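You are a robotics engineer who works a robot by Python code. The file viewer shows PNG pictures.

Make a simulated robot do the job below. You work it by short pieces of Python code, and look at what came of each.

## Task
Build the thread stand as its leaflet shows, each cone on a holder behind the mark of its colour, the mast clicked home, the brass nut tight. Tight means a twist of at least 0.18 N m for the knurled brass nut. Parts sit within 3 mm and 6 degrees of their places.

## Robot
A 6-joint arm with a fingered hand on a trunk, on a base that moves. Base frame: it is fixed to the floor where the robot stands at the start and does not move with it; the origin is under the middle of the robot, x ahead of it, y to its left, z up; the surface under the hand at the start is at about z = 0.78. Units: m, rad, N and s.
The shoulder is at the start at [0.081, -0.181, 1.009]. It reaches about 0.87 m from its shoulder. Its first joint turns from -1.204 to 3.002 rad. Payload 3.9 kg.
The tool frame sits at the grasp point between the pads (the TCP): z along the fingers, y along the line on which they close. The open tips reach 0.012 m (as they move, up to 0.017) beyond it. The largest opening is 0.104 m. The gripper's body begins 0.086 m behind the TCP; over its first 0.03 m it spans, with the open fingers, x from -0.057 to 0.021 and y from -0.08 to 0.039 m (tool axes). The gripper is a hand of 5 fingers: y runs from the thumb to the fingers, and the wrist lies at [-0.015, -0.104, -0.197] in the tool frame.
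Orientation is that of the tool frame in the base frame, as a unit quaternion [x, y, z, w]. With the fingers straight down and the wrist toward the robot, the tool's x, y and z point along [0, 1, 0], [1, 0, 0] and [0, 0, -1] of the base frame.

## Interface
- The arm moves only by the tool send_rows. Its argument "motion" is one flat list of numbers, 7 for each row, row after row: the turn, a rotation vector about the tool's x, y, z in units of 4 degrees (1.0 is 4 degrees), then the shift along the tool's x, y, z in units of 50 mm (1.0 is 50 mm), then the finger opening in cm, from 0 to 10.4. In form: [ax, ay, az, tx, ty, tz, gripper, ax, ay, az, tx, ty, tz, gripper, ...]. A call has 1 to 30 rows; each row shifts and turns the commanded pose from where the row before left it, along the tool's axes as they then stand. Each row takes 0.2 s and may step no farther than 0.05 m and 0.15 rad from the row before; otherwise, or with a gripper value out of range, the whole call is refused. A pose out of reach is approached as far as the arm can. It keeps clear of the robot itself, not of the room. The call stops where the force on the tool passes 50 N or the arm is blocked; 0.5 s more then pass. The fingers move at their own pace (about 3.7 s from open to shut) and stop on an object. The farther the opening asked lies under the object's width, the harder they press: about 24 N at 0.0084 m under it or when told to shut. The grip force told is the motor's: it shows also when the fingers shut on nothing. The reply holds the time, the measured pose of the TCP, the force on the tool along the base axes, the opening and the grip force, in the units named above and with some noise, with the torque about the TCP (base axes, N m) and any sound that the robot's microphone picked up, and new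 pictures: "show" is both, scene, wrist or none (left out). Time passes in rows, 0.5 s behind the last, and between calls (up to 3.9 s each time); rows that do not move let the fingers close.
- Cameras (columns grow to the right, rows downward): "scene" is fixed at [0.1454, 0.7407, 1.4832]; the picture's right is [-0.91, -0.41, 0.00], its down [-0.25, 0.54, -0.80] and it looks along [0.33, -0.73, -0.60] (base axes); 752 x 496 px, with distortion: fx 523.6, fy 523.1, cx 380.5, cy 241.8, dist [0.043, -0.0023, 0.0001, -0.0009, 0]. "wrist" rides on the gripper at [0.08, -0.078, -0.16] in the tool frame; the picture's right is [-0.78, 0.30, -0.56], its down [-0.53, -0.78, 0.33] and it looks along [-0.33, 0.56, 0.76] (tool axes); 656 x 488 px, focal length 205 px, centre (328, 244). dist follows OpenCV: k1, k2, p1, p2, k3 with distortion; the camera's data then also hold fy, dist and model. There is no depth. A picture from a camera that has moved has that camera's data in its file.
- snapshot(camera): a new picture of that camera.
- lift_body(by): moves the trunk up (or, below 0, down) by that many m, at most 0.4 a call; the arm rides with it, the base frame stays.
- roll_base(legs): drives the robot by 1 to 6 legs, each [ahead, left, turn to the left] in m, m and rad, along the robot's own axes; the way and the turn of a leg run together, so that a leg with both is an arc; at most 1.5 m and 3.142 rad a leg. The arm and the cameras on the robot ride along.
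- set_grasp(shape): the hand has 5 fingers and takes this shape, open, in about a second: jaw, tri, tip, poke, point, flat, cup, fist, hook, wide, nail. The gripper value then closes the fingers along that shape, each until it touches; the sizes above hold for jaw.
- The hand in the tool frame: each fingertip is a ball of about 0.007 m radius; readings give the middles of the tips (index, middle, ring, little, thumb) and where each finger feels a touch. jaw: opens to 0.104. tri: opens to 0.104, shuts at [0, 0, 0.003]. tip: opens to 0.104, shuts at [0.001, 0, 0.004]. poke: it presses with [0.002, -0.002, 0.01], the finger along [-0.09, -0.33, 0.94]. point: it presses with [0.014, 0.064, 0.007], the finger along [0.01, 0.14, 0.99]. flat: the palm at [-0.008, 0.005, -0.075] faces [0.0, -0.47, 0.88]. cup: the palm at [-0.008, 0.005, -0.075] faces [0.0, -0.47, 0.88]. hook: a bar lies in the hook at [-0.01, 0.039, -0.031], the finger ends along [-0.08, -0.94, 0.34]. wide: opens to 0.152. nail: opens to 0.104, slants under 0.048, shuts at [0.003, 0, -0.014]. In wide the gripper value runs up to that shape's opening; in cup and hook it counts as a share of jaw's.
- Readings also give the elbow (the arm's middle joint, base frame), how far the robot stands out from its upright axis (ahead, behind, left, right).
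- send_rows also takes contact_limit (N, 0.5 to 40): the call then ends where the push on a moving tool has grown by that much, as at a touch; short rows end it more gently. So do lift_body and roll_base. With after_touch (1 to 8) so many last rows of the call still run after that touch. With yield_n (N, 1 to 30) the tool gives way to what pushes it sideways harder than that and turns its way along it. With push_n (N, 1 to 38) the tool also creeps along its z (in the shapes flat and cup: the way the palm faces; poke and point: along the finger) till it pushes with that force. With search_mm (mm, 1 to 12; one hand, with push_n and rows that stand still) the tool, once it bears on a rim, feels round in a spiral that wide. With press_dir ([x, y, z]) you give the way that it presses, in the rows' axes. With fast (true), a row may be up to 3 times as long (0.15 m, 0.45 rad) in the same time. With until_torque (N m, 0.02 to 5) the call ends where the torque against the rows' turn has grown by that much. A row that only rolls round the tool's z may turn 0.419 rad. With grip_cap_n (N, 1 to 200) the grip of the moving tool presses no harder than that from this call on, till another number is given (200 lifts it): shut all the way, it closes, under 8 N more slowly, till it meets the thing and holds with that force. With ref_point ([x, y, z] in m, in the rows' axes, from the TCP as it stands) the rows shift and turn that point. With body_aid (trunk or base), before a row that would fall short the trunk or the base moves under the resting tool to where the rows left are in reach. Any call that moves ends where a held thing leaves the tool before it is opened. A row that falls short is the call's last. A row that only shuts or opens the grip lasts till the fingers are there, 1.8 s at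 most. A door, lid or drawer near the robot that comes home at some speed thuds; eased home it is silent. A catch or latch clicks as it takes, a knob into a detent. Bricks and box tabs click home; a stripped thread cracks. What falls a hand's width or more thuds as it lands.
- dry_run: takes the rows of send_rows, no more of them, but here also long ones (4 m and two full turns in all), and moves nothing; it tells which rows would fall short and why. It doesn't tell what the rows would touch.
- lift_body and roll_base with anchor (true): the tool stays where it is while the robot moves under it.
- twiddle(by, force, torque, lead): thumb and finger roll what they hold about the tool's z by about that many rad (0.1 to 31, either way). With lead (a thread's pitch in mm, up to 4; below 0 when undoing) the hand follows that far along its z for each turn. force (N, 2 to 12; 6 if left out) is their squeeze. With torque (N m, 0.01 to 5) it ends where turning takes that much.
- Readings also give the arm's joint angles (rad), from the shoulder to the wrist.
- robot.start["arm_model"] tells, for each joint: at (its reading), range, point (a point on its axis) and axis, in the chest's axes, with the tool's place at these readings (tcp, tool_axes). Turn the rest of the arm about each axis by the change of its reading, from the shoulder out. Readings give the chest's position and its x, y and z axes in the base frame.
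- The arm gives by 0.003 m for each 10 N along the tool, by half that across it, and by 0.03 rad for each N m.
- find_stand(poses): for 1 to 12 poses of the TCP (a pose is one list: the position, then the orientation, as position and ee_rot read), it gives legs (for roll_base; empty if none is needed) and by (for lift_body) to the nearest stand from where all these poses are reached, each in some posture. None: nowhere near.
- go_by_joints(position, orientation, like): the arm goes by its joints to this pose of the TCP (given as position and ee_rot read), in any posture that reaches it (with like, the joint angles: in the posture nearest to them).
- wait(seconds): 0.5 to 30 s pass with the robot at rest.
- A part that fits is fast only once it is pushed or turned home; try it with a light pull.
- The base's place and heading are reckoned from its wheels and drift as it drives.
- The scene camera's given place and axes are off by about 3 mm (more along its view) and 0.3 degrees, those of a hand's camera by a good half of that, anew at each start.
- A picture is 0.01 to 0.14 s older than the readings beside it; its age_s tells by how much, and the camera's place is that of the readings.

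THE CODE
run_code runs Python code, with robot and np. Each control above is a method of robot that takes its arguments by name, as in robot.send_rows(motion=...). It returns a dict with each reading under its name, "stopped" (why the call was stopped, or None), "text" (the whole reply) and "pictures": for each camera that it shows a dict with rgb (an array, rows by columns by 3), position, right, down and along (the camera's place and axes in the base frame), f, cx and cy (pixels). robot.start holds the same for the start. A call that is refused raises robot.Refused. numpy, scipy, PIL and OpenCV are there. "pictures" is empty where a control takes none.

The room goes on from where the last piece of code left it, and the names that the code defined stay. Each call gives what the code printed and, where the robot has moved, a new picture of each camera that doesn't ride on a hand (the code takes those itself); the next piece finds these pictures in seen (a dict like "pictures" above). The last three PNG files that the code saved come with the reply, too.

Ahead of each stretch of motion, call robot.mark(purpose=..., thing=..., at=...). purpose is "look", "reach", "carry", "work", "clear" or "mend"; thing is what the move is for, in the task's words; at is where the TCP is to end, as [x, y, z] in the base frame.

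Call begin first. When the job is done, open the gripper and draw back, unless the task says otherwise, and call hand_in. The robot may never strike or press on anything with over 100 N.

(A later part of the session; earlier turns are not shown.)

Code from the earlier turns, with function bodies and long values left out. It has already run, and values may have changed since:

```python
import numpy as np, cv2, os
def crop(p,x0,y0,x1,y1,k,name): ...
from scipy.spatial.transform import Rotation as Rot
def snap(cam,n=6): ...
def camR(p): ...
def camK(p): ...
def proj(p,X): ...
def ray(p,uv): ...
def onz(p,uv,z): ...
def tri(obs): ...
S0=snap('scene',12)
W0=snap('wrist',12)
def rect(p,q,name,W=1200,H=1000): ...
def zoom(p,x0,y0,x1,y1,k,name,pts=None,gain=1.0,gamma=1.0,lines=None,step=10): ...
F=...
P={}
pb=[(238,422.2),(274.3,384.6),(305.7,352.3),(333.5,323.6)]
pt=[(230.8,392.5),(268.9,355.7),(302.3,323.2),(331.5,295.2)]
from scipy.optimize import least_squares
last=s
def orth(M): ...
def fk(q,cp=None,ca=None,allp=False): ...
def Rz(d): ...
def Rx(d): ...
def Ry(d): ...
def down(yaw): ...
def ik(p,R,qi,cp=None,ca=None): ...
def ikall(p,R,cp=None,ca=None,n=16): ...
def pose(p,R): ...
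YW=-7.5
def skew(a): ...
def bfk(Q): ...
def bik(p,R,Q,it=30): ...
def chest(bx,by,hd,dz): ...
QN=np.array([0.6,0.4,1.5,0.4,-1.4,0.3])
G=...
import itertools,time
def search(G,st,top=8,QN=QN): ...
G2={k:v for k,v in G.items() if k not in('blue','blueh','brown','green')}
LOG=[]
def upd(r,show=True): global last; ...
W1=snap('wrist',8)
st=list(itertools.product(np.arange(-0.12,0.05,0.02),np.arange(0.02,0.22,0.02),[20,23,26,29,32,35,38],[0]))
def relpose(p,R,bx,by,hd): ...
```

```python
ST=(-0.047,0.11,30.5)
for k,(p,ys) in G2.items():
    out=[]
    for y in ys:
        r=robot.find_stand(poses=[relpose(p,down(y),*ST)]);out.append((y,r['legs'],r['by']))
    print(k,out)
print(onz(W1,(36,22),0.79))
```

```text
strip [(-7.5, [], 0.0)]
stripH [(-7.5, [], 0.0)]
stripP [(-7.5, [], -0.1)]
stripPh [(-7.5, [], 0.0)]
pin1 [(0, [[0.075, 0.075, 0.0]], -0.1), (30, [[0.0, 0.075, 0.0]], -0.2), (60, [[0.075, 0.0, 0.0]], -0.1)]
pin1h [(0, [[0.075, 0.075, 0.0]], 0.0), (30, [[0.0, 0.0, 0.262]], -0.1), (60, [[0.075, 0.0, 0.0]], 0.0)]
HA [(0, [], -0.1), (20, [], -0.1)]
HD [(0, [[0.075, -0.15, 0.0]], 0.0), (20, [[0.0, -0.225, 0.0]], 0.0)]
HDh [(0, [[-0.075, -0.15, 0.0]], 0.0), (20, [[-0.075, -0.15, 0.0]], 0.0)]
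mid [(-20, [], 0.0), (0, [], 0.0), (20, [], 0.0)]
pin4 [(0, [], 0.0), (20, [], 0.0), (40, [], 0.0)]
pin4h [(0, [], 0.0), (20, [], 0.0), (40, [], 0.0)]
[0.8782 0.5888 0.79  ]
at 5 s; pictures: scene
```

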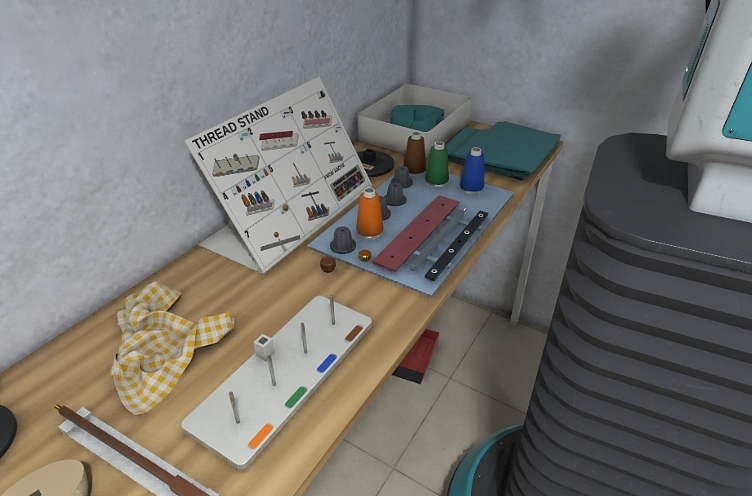

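```python
def cur(): return np.array(last['position']),Rot.from_quat(last['ee_rot']).as_matrix()
def row(p0,R0,p1,R1,g):
    return [float(v) for v in list(np.degrees(Rot.from_matrix(R0.T@R1).as_rotvec())/4)+list(R0.T@(np.array(p1)-p0)/0.05)+[g]]
for k,(p,ys) in G2.items():
    for y in ys:
        ps=relpose(p,down(y),*ST);pp=np.array(ps[:3]);RR=Rot.from_quat(ps[3:]).as_matrix()
        r=robot.dry_run(motion=row(*cur(),pp,RR,10.4))
        c,C=chest(*ST,0);Q,e,sv,mg=bik(((np.array(p)-c)@C)[None],(C.T@down(y))[None],QN[None])
        print(k,y,np.round(Q[0],2),np.round(e,3),r['text'].replace('\n',' | '))
```

```text
1.02 -0.4  -1.14  0.21] [0.] would fall short: row 1 (row 1: joint 2 at its end (1 is at the shoulder); short by 0.386 m and 0.0 rad; no clear posture reaches the last pose from here; it does with the base 0.0 m ahead and 0.1 to the left; it does with the tool turned by [0.192, 0.192, 0.0] rad about the base axes; with body_aid the robot looks for a place from which the rows are in reach) | fingertips at the last pose, as now bent (base frame): [[0.704, -0.037, 0.97], [0.705, -0.054, 0.969], [0.705, -0.071, 0.973], [0.703, -0.086, 0.992], [0.587, -0.043, 0.971]]
pin1h 60 [ 0.77 -0.26  1.04  0.05 -1.23 -0.39] [0.] would fall short: row 1 (row 1: joint 2 at its end (1 is at the shoulder); short by 0.348 m and 0.279 rad; another posture of the arm reaches the last pose; with body_aid the robot looks for a place from which the rows are in reach) | fingertips at the last pose, as now bent (base frame): [[0.693, -0.009, 0.97], [0.703, -0.023, 0.969], [0.711, -0.038, 0.973], [0.717, -0.052, 0.992], [0.595, -0.072, 0.971]]
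HA 0 [ 0.14  0.47  1.31  0.16 -0.9   0.54] [0.] would fall short: row 1 (row 1: the arm can't take that pose from this posture; short by 0.588 m and 0.506 rad; another posture of the arm reaches the last pose; with body_aid the robot looks for a place from which the rows are in reach) | fingertips at the last pose, as now bent (base frame): [[0.522, -0.5, 0.819], [0.514, -0.515, 0.818], [0.505, -0.53, 0.822], [0.496, -0.541, 0.841], [0.418, -0.446, 0.82]]
HA 20 [ 0.14  0.56  1.31  0.52 -0.84  0.06] [0.] would fall short: row 1 (row 1: the arm can't take that pose from this posture; short by 0.589 m and 0.175 rad; another posture of the arm reaches the last pose; with body_aid the robot looks for a place from which the rows are in reach) | fingertips at the last pose, as now bent (base frame): [[0.527, -0.48, 0.819], [0.525, -0.497, 0.818], [0.521, -0.514, 0.822], [0.517, -0.528, 0.841], [0.41, -0.465, 0.82]]
HD 0 [ 0.11  0.96  0.7   1.28 -0.58 -0.35] [0.] would fall short: row 1 (row 1: the arm can't take that pose from this posture; short by 0.672 m and 0.506 rad; another posture of the arm reaches the last pose; with body_aid the robot looks for a place from which the rows are in reach) | fingertips at the last pose, as now bent (base frame): [[0.355, -0.759, 0.819], [0.348, -0.774, 0.818], [0.339, -0.789, 0.822], [0.33, -0.801, 0.841], [0.251, -0.705, 0.82]]
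HD 20 [ 0.6   0.94  0.11  1.52 -0.89 -1.3 ] [0.05] would fall short: row 1 (row 1: the arm can't take that pose from this posture; short by 0.672 m and 0.175 rad; the last pose is in reach with the trunk moved by -0.05 m; with body_aid the robot looks for a place from which the rows are in reach) | fingertips at the last pose, as now bent (base frame): [[0.36, -0.74, 0.819], [0.358, -0.757, 0.818], [0.355, -0.773, 0.822], [0.351, -0.788, 0.841], [0.244, -0.724, 0.82]]
HDh 0 [-0.65  1.46  1.23  1.52 -0.3   0.28] [0.] would fall short: row 1 (row 1: the arm can't take that pose from this posture; short by 0.58 m and 0.506 rad; another posture of the arm reaches the last pose; with body_aid the robot looks for a place from which the rows are in reach) | fingertips at the last pose, as now bent (base frame): [[0.355, -0.759, 0.929], [0.348, -0.775, 0.928], [0.339, -0.789, 0.932], [0.33, -0.801, 0.951], [0.251, -0.705, 0.93]]
HDh 20 [-0.2   1.3   0.96  1.88 -0.7  -0.69] [0.] would fall short: row 1 (row 1: the arm can't take that pose from this posture; short by 0.581 m and 0.175 rad; another posture of the arm reaches the last pose; with body_aid the robot looks for a place from which the rows are in reach) | fingertips at the last pose, as now bent (base frame): [[0.361, -0.74, 0.929], [0.358, -0.757, 0.928], [0.355, -0.773, 0.932], [0.351, -0.788, 0.951], [0.244, -0.725, 0.93]]
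mid -20 [-0.02  0.72  1.85  0.18 -1.43  1.05] [0.] would fall short: row 1 (row 1: the arm can't take that pose from this posture; short by 0.445 m and 0.803 rad; another posture of the arm reaches the last pose; with body_aid the robot looks for a place from which the rows are in reach) | fingertips at the last pose, as now bent (base frame): [[0.457, -0.526, 0.959], [0.445, -0.538, 0.958], [0.432, -0.549, 0.962], [0.419, -0.557, 0.981], [0.378, -0.44, 0.96]]
mid 0 [-0.17  0.93  1.88  0.43 -1.15  0.88] [0.] would fall short: row 1 (row 1: the arm can't take that pose from this posture; short by 0.446 m and 0.489 rad; another posture of the arm reaches the last pose; with body_aid the robot looks for a place from which the rows are in reach) | fingertips at the last pose, as now bent (base frame): [[0.469, -0.509, 0.959], [0.461, -0.525, 0.958], [0.452, -0.539, 0.962], [0.443, -0.551, 0.981], [0.365, -0.455, 0.96]]
mid 20 [-0.29  1.13  1.86  0.72 -0.85  0.6 ] [0.] would fall short: row 1 (row 1: the arm can't take that pose from this posture; short by 0.448 m and 0.157 rad; another posture of the arm reaches the last pose; with body_aid the robot looks for a place from which the rows are in reach) | fingertips at the last pose, as now bent (base frame): [[0.474, -0.49, 0.959], [0.472, -0.507, 0.958], [0.469, -0.523, 0.962], [0.464, -0.538, 0.981], [0.357, -0.475, 0.96]]
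pin4 0 [ 0.18 -0.11  1.47 -0.47 -1.1   0.61] [0.] would fall short: row 1 (row 1: the arm can't take that pose from this posture; short by 0.551 m and 0.471 rad; another posture of the arm reaches the last pose; with body_aid the robot looks for a place from which the rows are in reach) | fingertips at the last pose, as now bent (base frame): [[0.551, -0.256, 0.84], [0.543, -0.271, 0.839], [0.534, -0.286, 0.843], [0.525, -0.298, 0.862], [0.447, -0.202, 0.841]]
pin4 20 [ 0.15 -0.03  1.55 -0.16 -1.07  0.21] [0.] would fall short: row 1 (row 1: the arm can't take that pose from this posture; short by 0.562 m and 0.175 rad; another posture of the arm reaches the last pose; with body_aid the robot looks for a place from which the rows are in reach) | fingertips at the last pose, as now bent (base frame): [[0.556, -0.236, 0.84], [0.554, -0.253, 0.839], [0.551, -0.27, 0.843], [0.546, -0.284, 0.862], [0.44, -0.221, 0.841]]
pin4 40 [ 0.17  0.07  1.59  0.18 -1.11 -0.18] [0.] would fall short: row 1 (row 1: the arm can't take that pose from this posture; short by 0.567 m and 0.157 rad; another posture of the arm reaches the last pose; with body_aid the robot looks for a place from which the rows are in reach) | fingertips at the last pose, as now bent (base frame): [[0.554, -0.216, 0.84], [0.558, -0.233, 0.839], [0.561, -0.25, 0.843], [0.561, -0.265, 0.862], [0.44, -0.242, 0.841]]
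pin4h 0 [ 0.29 -0.15  1.78 -0.46 -1.48  0.43] [0.] would fall short: row 1 (row 1: joint 2 at its end (1 is at the shoulder); short by 0.112 m and 0.122 rad; the last pose is in reach with the trunk moved by -0.1 m; with body_aid the robot looks for a place from which the rows are in reach) | fingertips at the last pose, as now bent (base frame): [[0.551, -0.256, 0.97], [0.543, -0.271, 0.969], [0.535, -0.286, 0.973], [0.525, -0.298, 0.992], [0.447, -0.202, 0.971]]
pin4h 20 [ 0.26 -0.04  1.86 -0.15 -1.49  0.14] [0.] would fall short: row 1 (row 1: the arm can't take that pose from this posture; short by 0.389 m and 0.157 rad; another posture of the arm reaches the last pose; with body_aid the robot looks for a place from which the rows are in reach) | fingertips at the last pose, as now bent (base frame): [[0.556, -0.237, 0.97], [0.554, -0.254, 0.969], [0.551, -0.27, 0.973], [0.546, -0.285, 0.992], [0.44, -0.222, 0.971]]
pin4h 40 [ 0.26  0.09  1.89  0.19 -1.51 -0.11] [0.] would fall short: row 1 (row 1: the arm can't take that pose from this posture; short by 0.422 m and 0.14 rad; another posture of the arm reaches the last pose; with body_aid the robot looks for a place from which the rows are in reach) | fingertips at the last pose, as now bent (base frame): [[0.554, -0.217, 0.97], [0.558, -0.233, 0.969], [0.561, -0.25, 0.973], [0.561, -0.265, 0.992], [0.44, -0.242, 0.971]]
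at 5 s; pictures: scene
```

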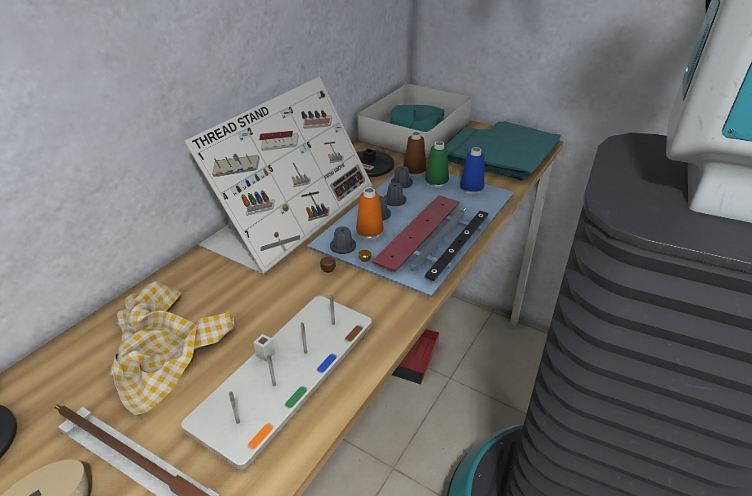

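```python
def can(p,R,ST):
    ps=relpose(p,R,*ST);pp=np.array(ps[:3]);RR=Rot.from_quat(ps[3:]).as_matrix()
    t=robot.dry_run(motion=row(*cur(),pp,RR,10.4))['text']
    if 'would fall short: row' not in t or 'another posture' in t: return 'ok'
    import re
    m=re.search(r'trunk moved by (\S+)',t)
    return m.group(1) if m else 'NO'
T={'strip':([0.463,-0.208,0.80],YW),'stripH':([0.468,-0.19,0.85],YW),'sP':([0.515,0.25,0.80],YW),'sPh':([0.515,0.25,0.885],YW),'p1':([0.535,0.398,0.835],55),'p1h':([0.535,0.398,0.96],55),'p2h':([0.525,0.32,0.96],45),'HC':([0.573,-0.287,0.82],0),'HD':([0.589,-0.373,0.82],0),'HDh':([0.589,-0.373,0.90],0)}
for ST in [(-0.047,0.11,30.5),(-0.04,0.11,33),(-0.04,0.14,30),(-0.03,0.17,27),(-0.02,0.2,24)]:
    print(ST,{k:can(p,down(y),ST) for k,(p,y) in T.items()})
    c,C=chest(*ST,0)
    for k in('stripH','sPh','p1'):
        p,y=T[k];Q,e,sv,mg=bik(((np.array(p)-c)@C)[None],(C.T@down(y))[None],QN[None]);print('    ',k,np.round(Q[0],2),np.round(e,3),np.round(sv,3))
```

```text
(-0.047, 0.11, 30.5) {'strip': 'ok', 'stripH': 'ok', 'sP': 'ok', 'sPh': 'ok', 'p1': 'ok', 'p1h': 'ok', 'p2h': '-0.1', 'HC': 'ok', 'HD': 'ok', 'HDh': 'ok'}
     stripH [-0.69  1.02  1.8   0.11 -0.73  1.41] [0.] [0.047]
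     sPh [ 0.39 -0.28  1.26 -0.72 -1.19  0.82] [0.] [0.108]
     p1 [ 0.83 -0.23  0.48  0.05 -0.71 -0.34] [0.] [0.034]
(-0.04, 0.11, 33) {'strip': 'ok', 'stripH': 'ok', 'sP': 'ok', 'sPh': 'ok', 'p1': 'ok', 'p1h': 'ok', 'p2h': 'ok', 'HC': 'ok', 'HD': 'ok', 'HDh': 'ok'}
     stripH [-0.9   1.18  1.8  -0.04 -0.66  1.79] [0.] [0.023]
     sPh [ 0.35 -0.25  1.32 -0.7  -1.22  0.82] [0.] [0.112]
     p1 [ 0.73 -0.2   0.67  0.04 -0.8  -0.32] [0.] [0.057]
(-0.04, 0.14, 30) {'strip': 'ok', 'stripH': 'ok', 'sP': 'ok', 'sPh': 'ok', 'p1': 'ok', 'p1h': 'ok', 'p2h': 'ok', 'HC': 'ok', 'HD': 'ok', 'HDh': 'ok'}
     stripH [-0.84  1.16  1.75  0.03 -0.6   1.65] [0.] [0.027]
     sPh [ 0.32 -0.26  1.37 -0.68 -1.21  0.76] [0.] [0.112]
     p1 [ 0.68 -0.21  0.77  0.06 -0.85 -0.38] [0.] [0.069]
(-0.03, 0.17, 27) {'strip': 'ok', 'stripH': 'ok', 'sP': 'ok', 'sPh': 'ok', 'p1': 'ok', 'p1h': 'ok', 'p2h': 'ok', 'HC': 'ok', 'HD': '-0.05', 'HDh': 'ok'}
     stripH [-0.83  1.17  1.72  0.05 -0.54  1.59] [0.] [0.027]
     sPh [ 0.27 -0.28  1.44 -0.66 -1.21  0.68] [0.] [0.112]
     p1 [ 0.6  -0.24  0.91  0.07 -0.93 -0.44] [0.] [0.085]
(-0.02, 0.2, 24) {'strip': 'ok', 'stripH': 'ok', 'sP': 'ok', 'sPh': 'ok', 'p1': 'ok', 'p1h': 'ok', 'p2h': 'ok', 'HC': 'ok', 'HD': '-0.1', 'HDh': 'ok'}
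     stripH [-0.79  1.16  1.68  0.11 -0.49  1.47] [0.] [0.028]
     sPh [ 0.23 -0.29  1.51 -0.64 -1.2   0.6 ] [0.] [0.111]
     p1 [ 0.53 -0.25  1.03  0.07 -0.99 -0.5 ] [0.] [0.098]
at 5 s; pictures: scene
```

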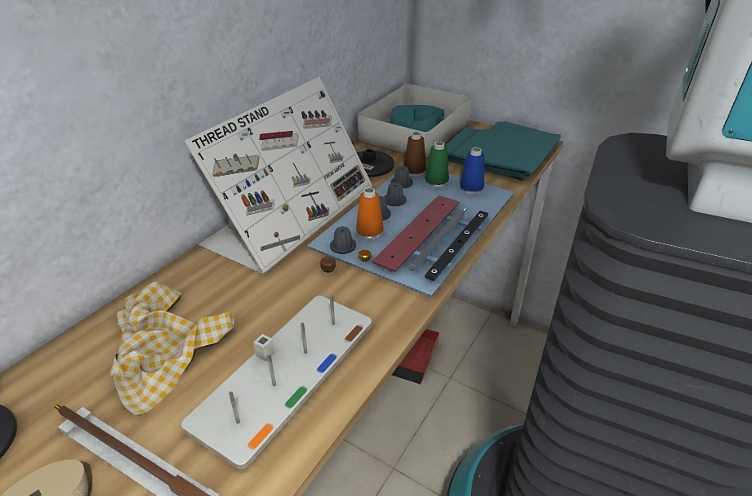

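```python
def leg(bx,by,hd):
    x,y,h=last['robot x, y, heading'];th=np.radians(hd)-h
    d=(Rz(-np.degrees(h))@[bx-x,by-y,0])[:2]
    M=np.eye(2) if abs(th)<1e-4 else np.array([[np.sin(th),-(1-np.cos(th))],[1-np.cos(th),np.sin(th)]])/th
    a=np.linalg.solve(M,d);return [float(a[0]),float(a[1]),float(th)]
upd(robot.roll_base(legs=[leg(-0.05,0.125,30.5)]))
W2=snap('wrist',8);zoom(W2,0,0,656,488,2,'a.png',step=50)
def ikc(p,R,Q=QN):
    c=np.array(last['chest position']);C=orth(np.array(last['chest axes']).T)
    Q,e,sv,mg=bik(((np.array(p)-c)@C)[None],(C.T@R)[None],np.array(Q)[None]);return Q[0],e[0],sv[0],mg[0]
for p in [(0.5,-0.05,0.98),(0.5,-0.0,0.98),(0.49,-0.12,0.9),(0.468,-0.19,0.85),(0.463,-0.208,0.83),(0.463,-0.208,0.80)]: print(p,ikc(p,down(YW)))
```

```text
time_s: 6.9
position: [0.4154, -0.0324, 1.4194]
ee_rot: [0.494, 0.87, 0.0, 0.002]
force: [0.3, -0.2, -0.2]
moment: [-0.04, 0.02, -0.02]
finger_gap: 0.1039
finger_force: 0.1
shape: jaw
fingertips: [[0.0061, 0.0581, 0.0031], [-0.0106, 0.0583, 0.0042], [-0.0279, 0.059, -0.0001], [-0.0429, 0.0571, -0.0181], [-0.0006, -0.059, 0.0015]]
joint angles: [0.627, 2.18, 0.0, 2.175, 2.077, -1.227, 0.513]
elbow: [0.1174, -0.2993, 1.5097]
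trunk travel left (down, up): [-0.443, 0.014]
robot x, y, heading: [-0.0494, 0.1304, 0.543]
stands out: [0.393, 0.311, 0.284, 0.537]
chest position: [-0.0731, 0.1097, 1.3395]
chest axes: [[0.8597, 0.5109, -0.0002], [-0.5109, 0.8597, 0.0025], [0.0015, -0.0021, 1.0]]
(0.5, -0.05, 0.98) (array([-0.2401,  0.8633,  2.1244,  0.2712, -1.3929,  1.095 ]), np.float64(2.0766286913908016e-16), np.float64(0.042076089553222576), np.float64(0.38890728051783086))
(0.5, -0.0, 0.98) (array([-0.0241,  0.5024,  2.0809,  0.0543, -1.5661,  0.819 ]), np.float64(2.1250608281889428e-16), np.float64(0.06928395115292453), np.float64(0.43237944544919316))
(0.49, -0.12, 0.9) (array([-0.5371,  1.0113,  1.9397,  0.2197, -0.9744,  1.2938]), np.float64(3.072164583673286e-16), np.float64(0.0430225750145897), np.float64(0.5735936032037925))
(0.468, -0.19, 0.85) (array([-0.7588,  1.0932,  1.7583,  0.0922, -0.6535,  1.5139]), np.float64(1.2532284285329344e-16), np.float64(0.03773666936967007), np.float64(0.3931597056332846))
(0.463, -0.208, 0.83) (array([-0.7305,  1.0223,  1.68  ,  0.0818, -0.5923,  1.4449]), np.float64(9.244694895313162e-17), np.float64(0.047136503374942636), np.float64(0.4214093039056833))
(0.463, -0.208, 0.8) (array([-0.6012,  0.8665,  1.5872,  0.1059, -0.5864,  1.2371]), np.float64(2.0167464398980837e-16), np.float64(0.06430388075669101), np.float64(0.5506958136614863))
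at 7 s; pictures: scene, a.png
```

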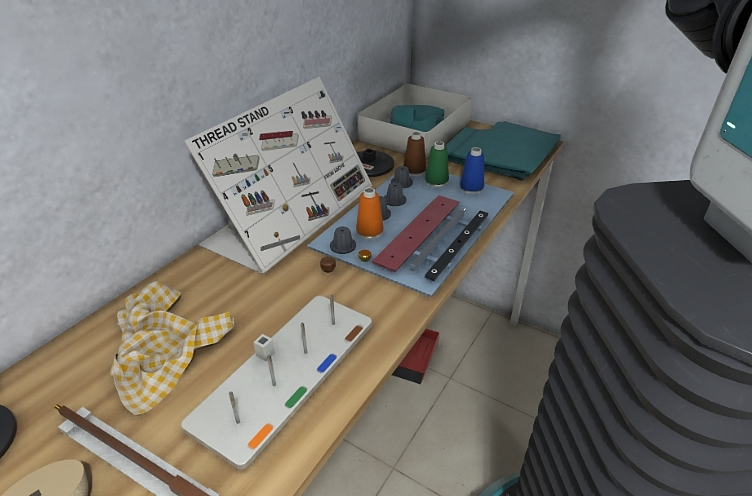

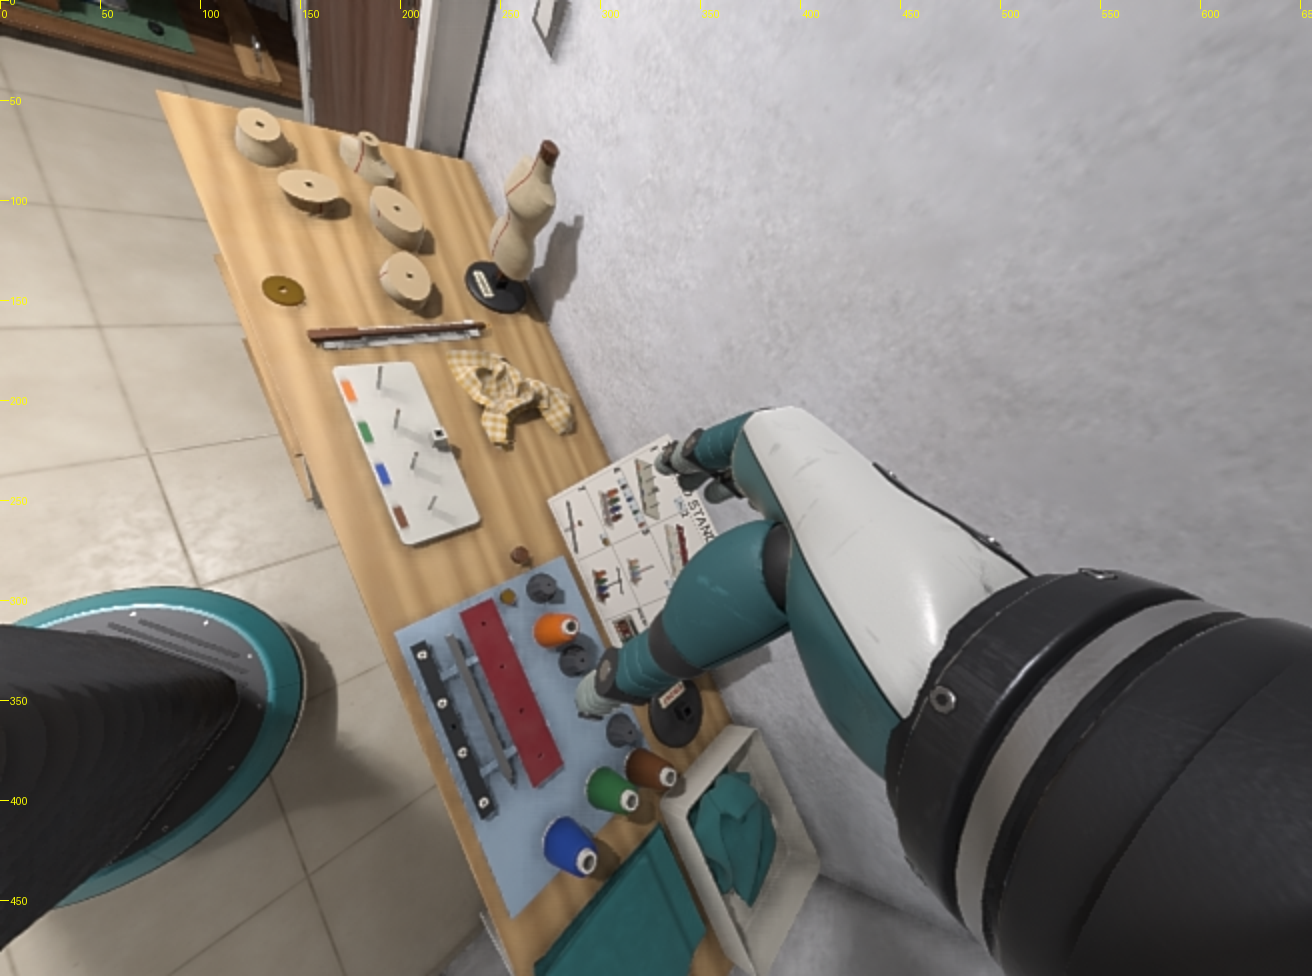

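```python
def q7(Q): return [float(v) for v in np.insert(Q,2,0)]
p=(0.495,-0.05,0.98);Q=ikc(p,down(YW))[0]
robot.mark(purpose='reach',thing='red strip',at=[0.463,-0.208,0.80])
ps=pose(p,down(YW))
upd(robot.go_by_joints(position=ps[:3],orientation=ps[3:],like=q7(Q)))
V={}
def look(name,n=8,scene=True):
    w=snap('wrist',n);w['tcp'],w['R']=cur();w['last']={k:v for k,v in last.items() if k!='pictures'};V['W'+name]=w
    if scene: V['S'+name]=snap('scene',n);return w,V['S'+name]
    return w
W3,S3=look('3')
zoom(W3,0,0,656,488,2.4,'a.png',step=50,pts=list(P.values()))
zoom(W2,150,170,350,450,4,'b.png',step=20,pts=list(P.values()))
```

```text
time_s: 10.9
position: [0.4968, -0.0499, 0.9779]
ee_rot: [0.751, 0.66, 0.0, 0.0]
force: [-0.1, 0.5, -0.1]
moment: [0.02, -0.01, 0.01]
finger_gap: 0.1039
finger_force: 0.0
shape: jaw
fingertips: [[0.0061, 0.0581, 0.0031], [-0.0106, 0.0583, 0.0042], [-0.0279, 0.059, -0.0001], [-0.0429, 0.0571, -0.0181], [-0.0006, -0.059, 0.0015]]
joint angles: [-0.265, 0.871, 0.0, 2.159, 0.257, -1.405, 1.119]
elbow: [0.1591, -0.2568, 1.1246]
trunk travel left (down, up): [-0.443, 0.014]
robot x, y, heading: [-0.0494, 0.1304, 0.543]
stands out: [0.437, 0.311, 0.284, 0.518]
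chest position: [-0.0713, 0.1085, 1.3399]
chest axes: [[0.8597, 0.5108, -0.0007], [-0.5108, 0.8597, 0.0036], [0.0024, -0.0027, 1.0]]
at 11 s; pictures: scene, a.png, b.png
```

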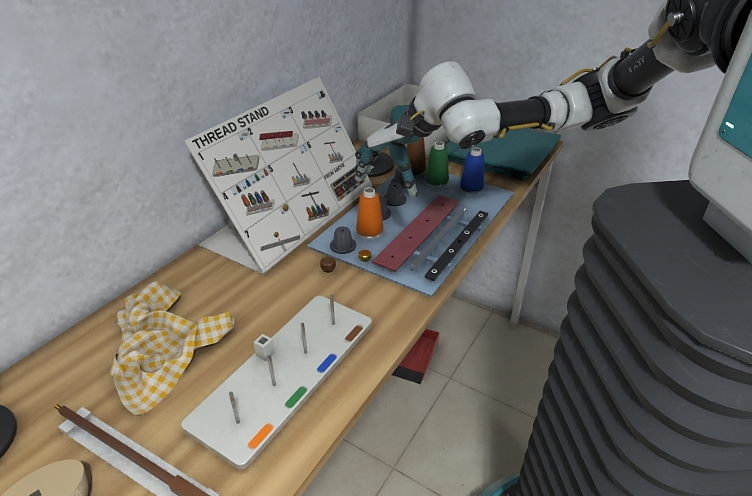

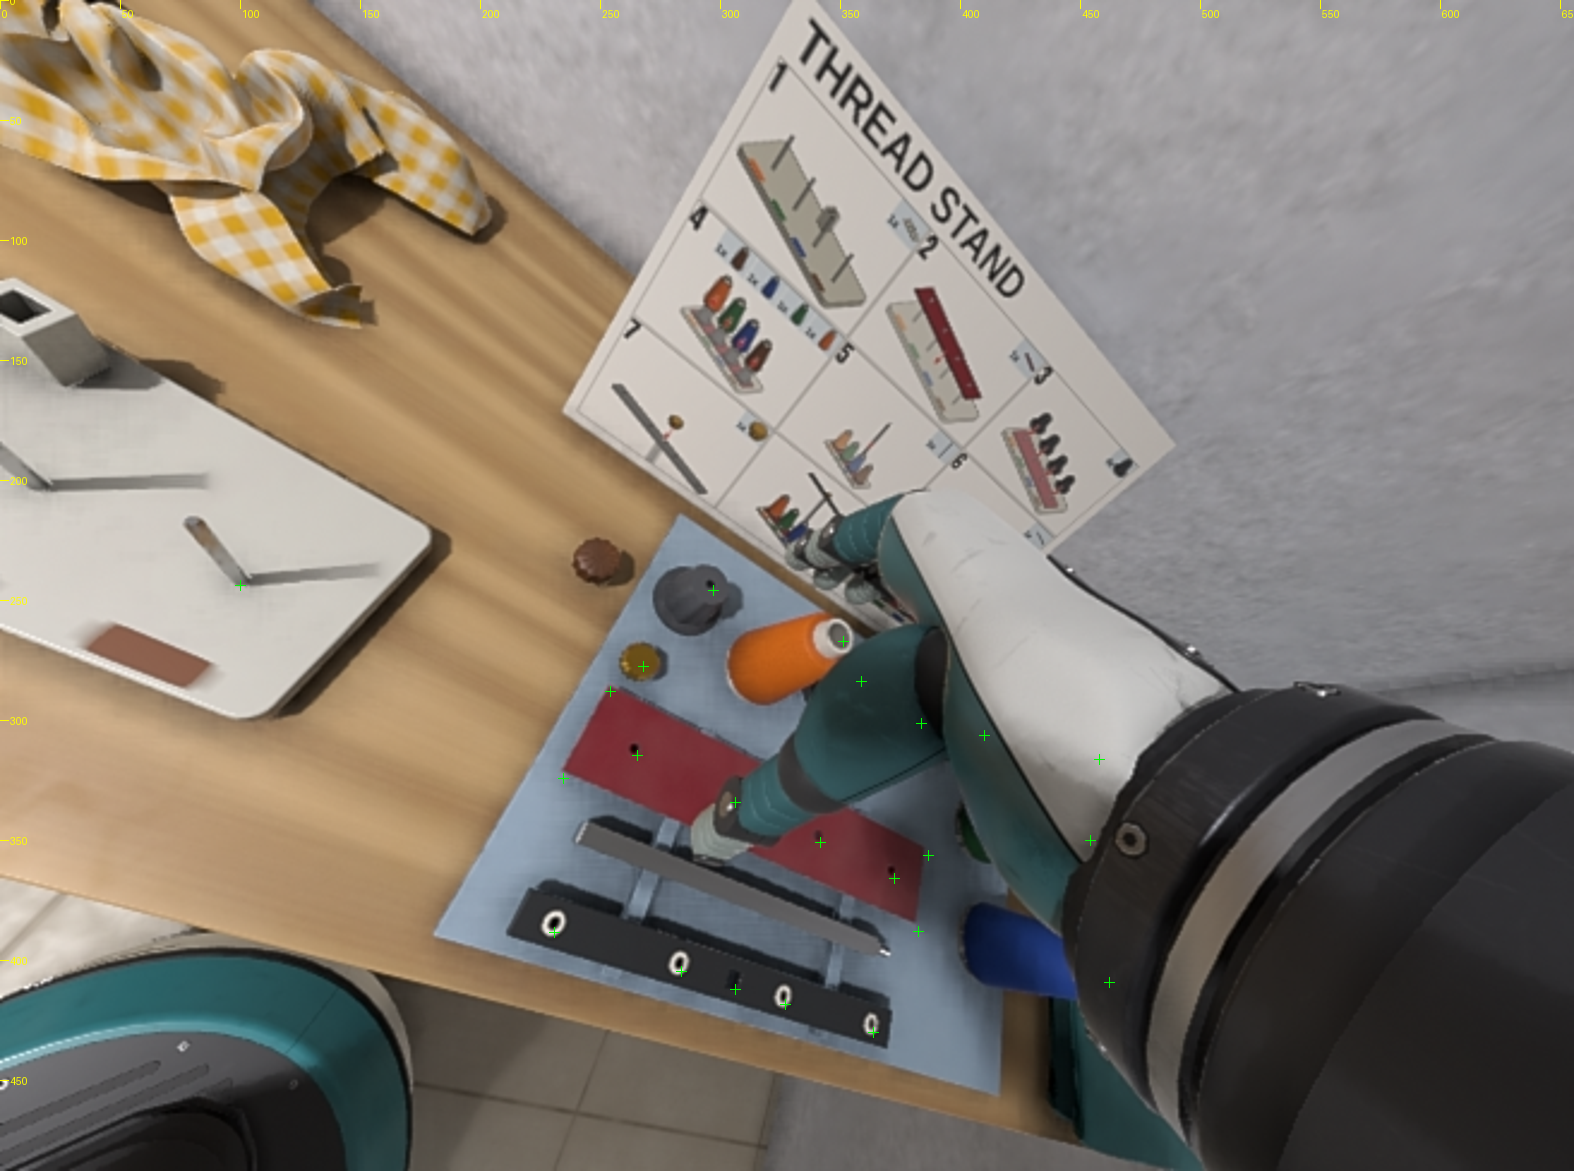

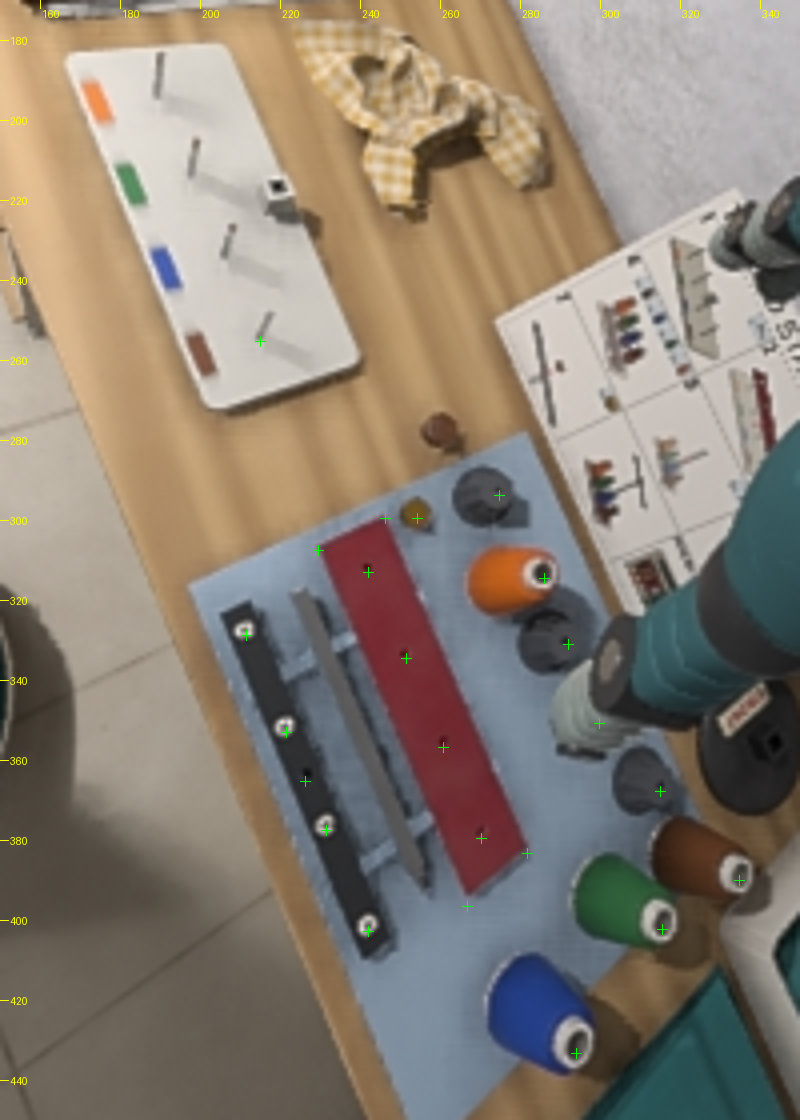

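```python
def blob(p,uv,r,mode='dark',it=3):
    a=p['rgb'].astype(float);u,v=uv
    for i in range(it):
        x0=max(int(u-r-1),0);y0=max(int(v-r-1),0);sub=a[y0:int(v+r+2),x0:int(u+r+2)]
        yy,xx=np.mgrid[:sub.shape[0],:sub.shape[1]];xx=xx+x0+.5;yy=yy+y0+.5;d=np.hypot(xx-u,yy-v)
        ring=(d<=r+0.5)&(d>r-1.0)
        if mode=='dark': g=-sub.max(2)
        elif mode=='bright': g=sub.mean(2)
        elif mode=='sat': g=sub.max(2)-sub.min(2)
        bg=np.median(g[ring]);w=(g-bg)*(d<=r);m=w.max()
        w=np.clip(w-0.3*m,0,(0.7 if mode=='dark' else 0.4)*m)
        u=(w*xx).sum()/w.sum();v=(w*yy).sum()/w.sum()
    return np.array([u,v])
V.update(S0=S0,W0=W0,W1=W1,W2=W2)
OB={}
def ob(v,k,uv,r=None,mode='dark',sd=None):
    if r: uv=blob(V[v],uv,r,mode)
    OB[(v,k)]=(np.array(uv,float),sd or (0.15 if r else 0.4))
for k in('h1','h2','h3','h4','HA','HC','HD','sq'):
    ob('S0',k,F[k][0],2.8);ob('W0',k,F[k][1],3.5 if k!='sq' else 5)
for k in('e1','e2','e3','e4'):
    ob('S0',k,F[k][0],3.8,'bright');ob('W0',k,F[k][1],6,'bright')
for k in('c1','c2','c3','c4','nut','or','br','gr','bl','p4b'): ob('S0',k,F[k][0]);ob('W0',k,F[k][1])
for k,uv,r in[('mo',(260.6,436),19),('mg',(296,397),17),('mb',(326.8,363),15),('mr',(354,333.3),13)]: ob('S0',k,uv,r,'sat' if k!='mr' else 'dark')
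for i in range(4): ob('S0','p%db'%(i+1),pb[i]);ob('S0','p%dt'%(i+1),pt[i])
ob('S0','sock',(262.9,340.5),sd=0.25)
for k,uv,r in[('mo',(174.3,195.3),8),('mg',(182.6,216),8),('mb',(191.5,237),8),('mr',(200.3,258.5),7)]: ob('W2',k,uv,r,'sat')
for k,uv in[('e1',(211.3,327.3)),('e2',(221.2,351.3)),('e3',(231.3,376.3)),('e4',(242,401.2))]: ob('W2',k,uv,3.6,'bright')
for k,uv in[('h1',(242,311.8)),('h2',(251.2,333.3)),('h3',(260.5,355.3)),('h4',(270.2,378))]: ob('W2',k,uv,2.5,sd=0.25)
ob('W2','sock',(219.4,216.6),2.6)
for k,uv in[('e1',(124,246.8)),('e2',(151,263.3)),('e3',(176.2,279.5)),('e4',(199.5,294.3))]: ob('W1',k,uv,3.6,'bright')
for k,uv in[('h1',(155,224.5)),('h2',(178,241)),('h3',(200,256)),('h4',(221,270))]: ob('W1',k,uv,2.5,sd=0.25)
ob('W1','mb',(28,163),13,'sat');ob('W1','sock',(51.5,128),4)
for k,uv,r in[('e1',(230.6,384.3),8),('e2',(283,401.2),7),('e3',(326.2,415),6.5),('e4',(363,426.5),6)]: ob('W3',k,uv,r,'bright')
for k,uv in[('h1',(264.2,311.8)),('h3',(341.2,348)),('h4',(371.3,362.5)),('HA',(295.7,243.3))]: ob('W3',k,uv,3.8)
ob('W3','mr',(61,273),sd=0.5)
zoom(W3,190,215,370,345,8,'a.png',pts=None)
zoom(W3,210,325,400,445,8,'b.png',gamma=0.7)
zoom(W3,0,105,190,305,6,'c.png')
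def corr(p,x):
    q=dict(p);R=camR(p);q['position']=p['position']+R.T@x[:3];R2=Rot.from_rotvec(x[3:6]).as_matrix().T@R
    q['right'],q['down'],q['along']=R2;q['cx']=p['cx']+x[6];q['cy']=p['cy']+x[6]
    q['f']=p['f']*(1+x[7]);q['fy']=p.get('fy',p['f'])*(1+x[7]);return q
CAL={'S':np.zeros(8),'W':np.zeros(8)};DV={}
def cv_(v):
    q=corr(V[v],CAL[v[0]])
    return corr(q,np.r_[DV[v],0,0]) if v in DV else q
def BA(verbose=True):
    ks=sorted({k for v,k in OB if sum(1 for vv,kk in OB if kk==k)>=2});vs=sorted({v for v,k in OB});ws=[v for v in vs if v[0]=='W']
    X0=np.array([tri([(cv_(v),OB[(v,kk)][0]) for v,kk in OB if kk==k])[0] for k in ks])
    byv={v:[k for k in ks if (v,k) in OB] for v in vs}
    sS=np.array([.003,.003,.005,.005,.005,.005,.5,.002]);sW=np.array([.0017,.0017,.0028,.003,.003,.003,.5,.001]);sV=np.array([.0002]*3+[.0005]*3)
    def f(x,det=False):
        r=[x[:8]/sS,x[8:16]/sW];X=x[16+6*len(ws):].reshape(-1,3);D={}
        for v in vs:
            if not byv[v]: continue
            q=corr(V[v],x[:8] if v[0]=='S' else x[8:16])
            if v[0]=='W':
                d=x[16+6*ws.index(v):][:6];q=corr(q,np.r_[d,0,0]);r.append(d/sV)
            e=proj(q,X[[ks.index(k) for k in byv[v]]])-np.array([OB[(v,k)][0] for k in byv[v]])
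            for k,ee in zip(byv[v],e): D[(v,k)]=ee
            r.append((e/np.array([OB[(v,k)][1] for k in byv[v]])[:,None]).ravel())
        return D if det else np.concatenate(r)
    r=least_squares(f,np.r_[CAL['S'],CAL['W'],np.zeros(6*len(ws)),X0.ravel()],loss='soft_l1',f_scale=2,x_scale='jac')
    x=r.x;CAL['S']=x[:8];CAL['W']=x[8:16]
    for i,v in enumerate(ws): DV[v]=x[16+6*i:][:6]
    sd=np.sqrt(np.diag(np.linalg.pinv(r.jac.T@r.jac)));X=x[16+6*len(ws):].reshape(-1,3);SX=sd[16+6*len(ws):].reshape(-1,3)
    for k,a in zip(ks,X): P[k]=a
    print('cost',r.cost,len(r.fun)-len(x),'S',CAL['S'],'W',CAL['W'],'sdW',sd[8:16])
    print('big',{k:np.round(e,1) for k,e in f(x,True).items() if np.abs(e).max()>3*OB[k][1]})
    if verbose:
        for k,a,b in zip(ks,X,SX):
            if verbose is True or k in verbose: print(k,a,np.round(b*1000,1))
BA();print(DV)
```

```text
cost 259.92699902478006 81 S [ 0.0035  0.0012 -0.0048 -0.0002 -0.0053 -0.0054  0.0661 -0.0012] W [ 0.0004  0.004  -0.0022 -0.      0.0023 -0.0005  0.4285 -0.0005] sdW [0.0014 0.0018 0.0022 0.0014 0.0012 0.0011 0.2821 0.001 ]
big {('W1', 'mb'): array([-0.2,  1.7]), ('W2', 'mb'): array([ 3.2, -0.6]), ('W2', 'mg'): array([ 1.1, -4.6]), ('W2', 'mr'): array([ 4. , -0.9]), ('W3', 'mr'): array([-0.1,  8.3])}
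HA [ 0.6033 -0.0642  0.8269] [1.5 1.4 2.5]
HC [ 0.5756 -0.2882  0.8267] [1.5 1.5 2.6]
HD [ 0.5933 -0.3756  0.8258] [1.6 1.5 2.7]
bl [ 0.4166 -0.426   0.8941] [1.7 1.8 2.9]
br [ 0.5866 -0.4481  0.8952] [2. 2. 3.]
c1 [ 0.5154 -0.0277  0.797 ] [1.6 1.5 2.6]
c2 [ 0.4575 -0.0211  0.7968] [1.5 1.5 2.5]
c3 [ 0.4193 -0.3318  0.7958] [1.6 1.7 2.8]
c4 [ 0.4766 -0.3368  0.7974] [1.7 1.7 2.9]
e1 [ 0.3837 -0.0476  0.8008] [1.4 1.3 2.3]
e2 [ 0.374  -0.1274  0.8008] [1.4 1.4 2.4]
e3 [ 0.3641 -0.207   0.8003] [1.4 1.4 2.4]
e4 [ 0.3543 -0.2865  0.8007] [1.4 1.4 2.4]
gr [ 0.5116 -0.4196  0.895 ] [1.8 1.8 2.9]
h1 [ 0.4822 -0.0593  0.7975] [1.4 1.4 2.4]
h2 [ 0.4726 -0.1389  0.7974] [1.4 1.4 2.5]
h3 [ 0.4625 -0.2185  0.7977] [1.4 1.4 2.5]
h4 [ 0.4527 -0.2983  0.7976] [1.4 1.4 2.5]
mb [0.4648 0.2465 0.7889] [1.5 1.4 2.5]
mg [0.4532 0.3375 0.7966] [2.5 2.9 5. ]
mo [0.4889 0.4065 0.7915] [1.7 1.5 2.7]
mr [0.4503 0.1663 0.7867] [1.5 1.4 2.4]
nut [ 0.5384 -0.0423  0.8004] [1.6 1.5 2.6]
or [ 0.5735 -0.1376  0.8956] [1.6 1.5 2.6]
p4b [0.5028 0.1622 0.794 ] [1.6 1.5 2.5]
sock [0.5729 0.2743 0.8276] [1.6 1.5 2.6]
sq [ 0.3688 -0.1675  0.8004] [1.4 1.4 2.4]
{'W0': array([-0.0001, -0.    , -0.    ,  0.0001, -0.0003, -0.0003]), 'W1': array([-0.    , -0.0001, -0.    ,  0.0006, -0.0004,  0.    ]), 'W2': array([ 0.0002,  0.    , -0.0001, -0.0009,  0.0016,  0.0007]), 'W3': array([ 0.    ,  0.0001,  0.0001,  0.0001, -0.0001, -0.0003])}
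at 11 s; pictures: a.png, b.png, c.png
```

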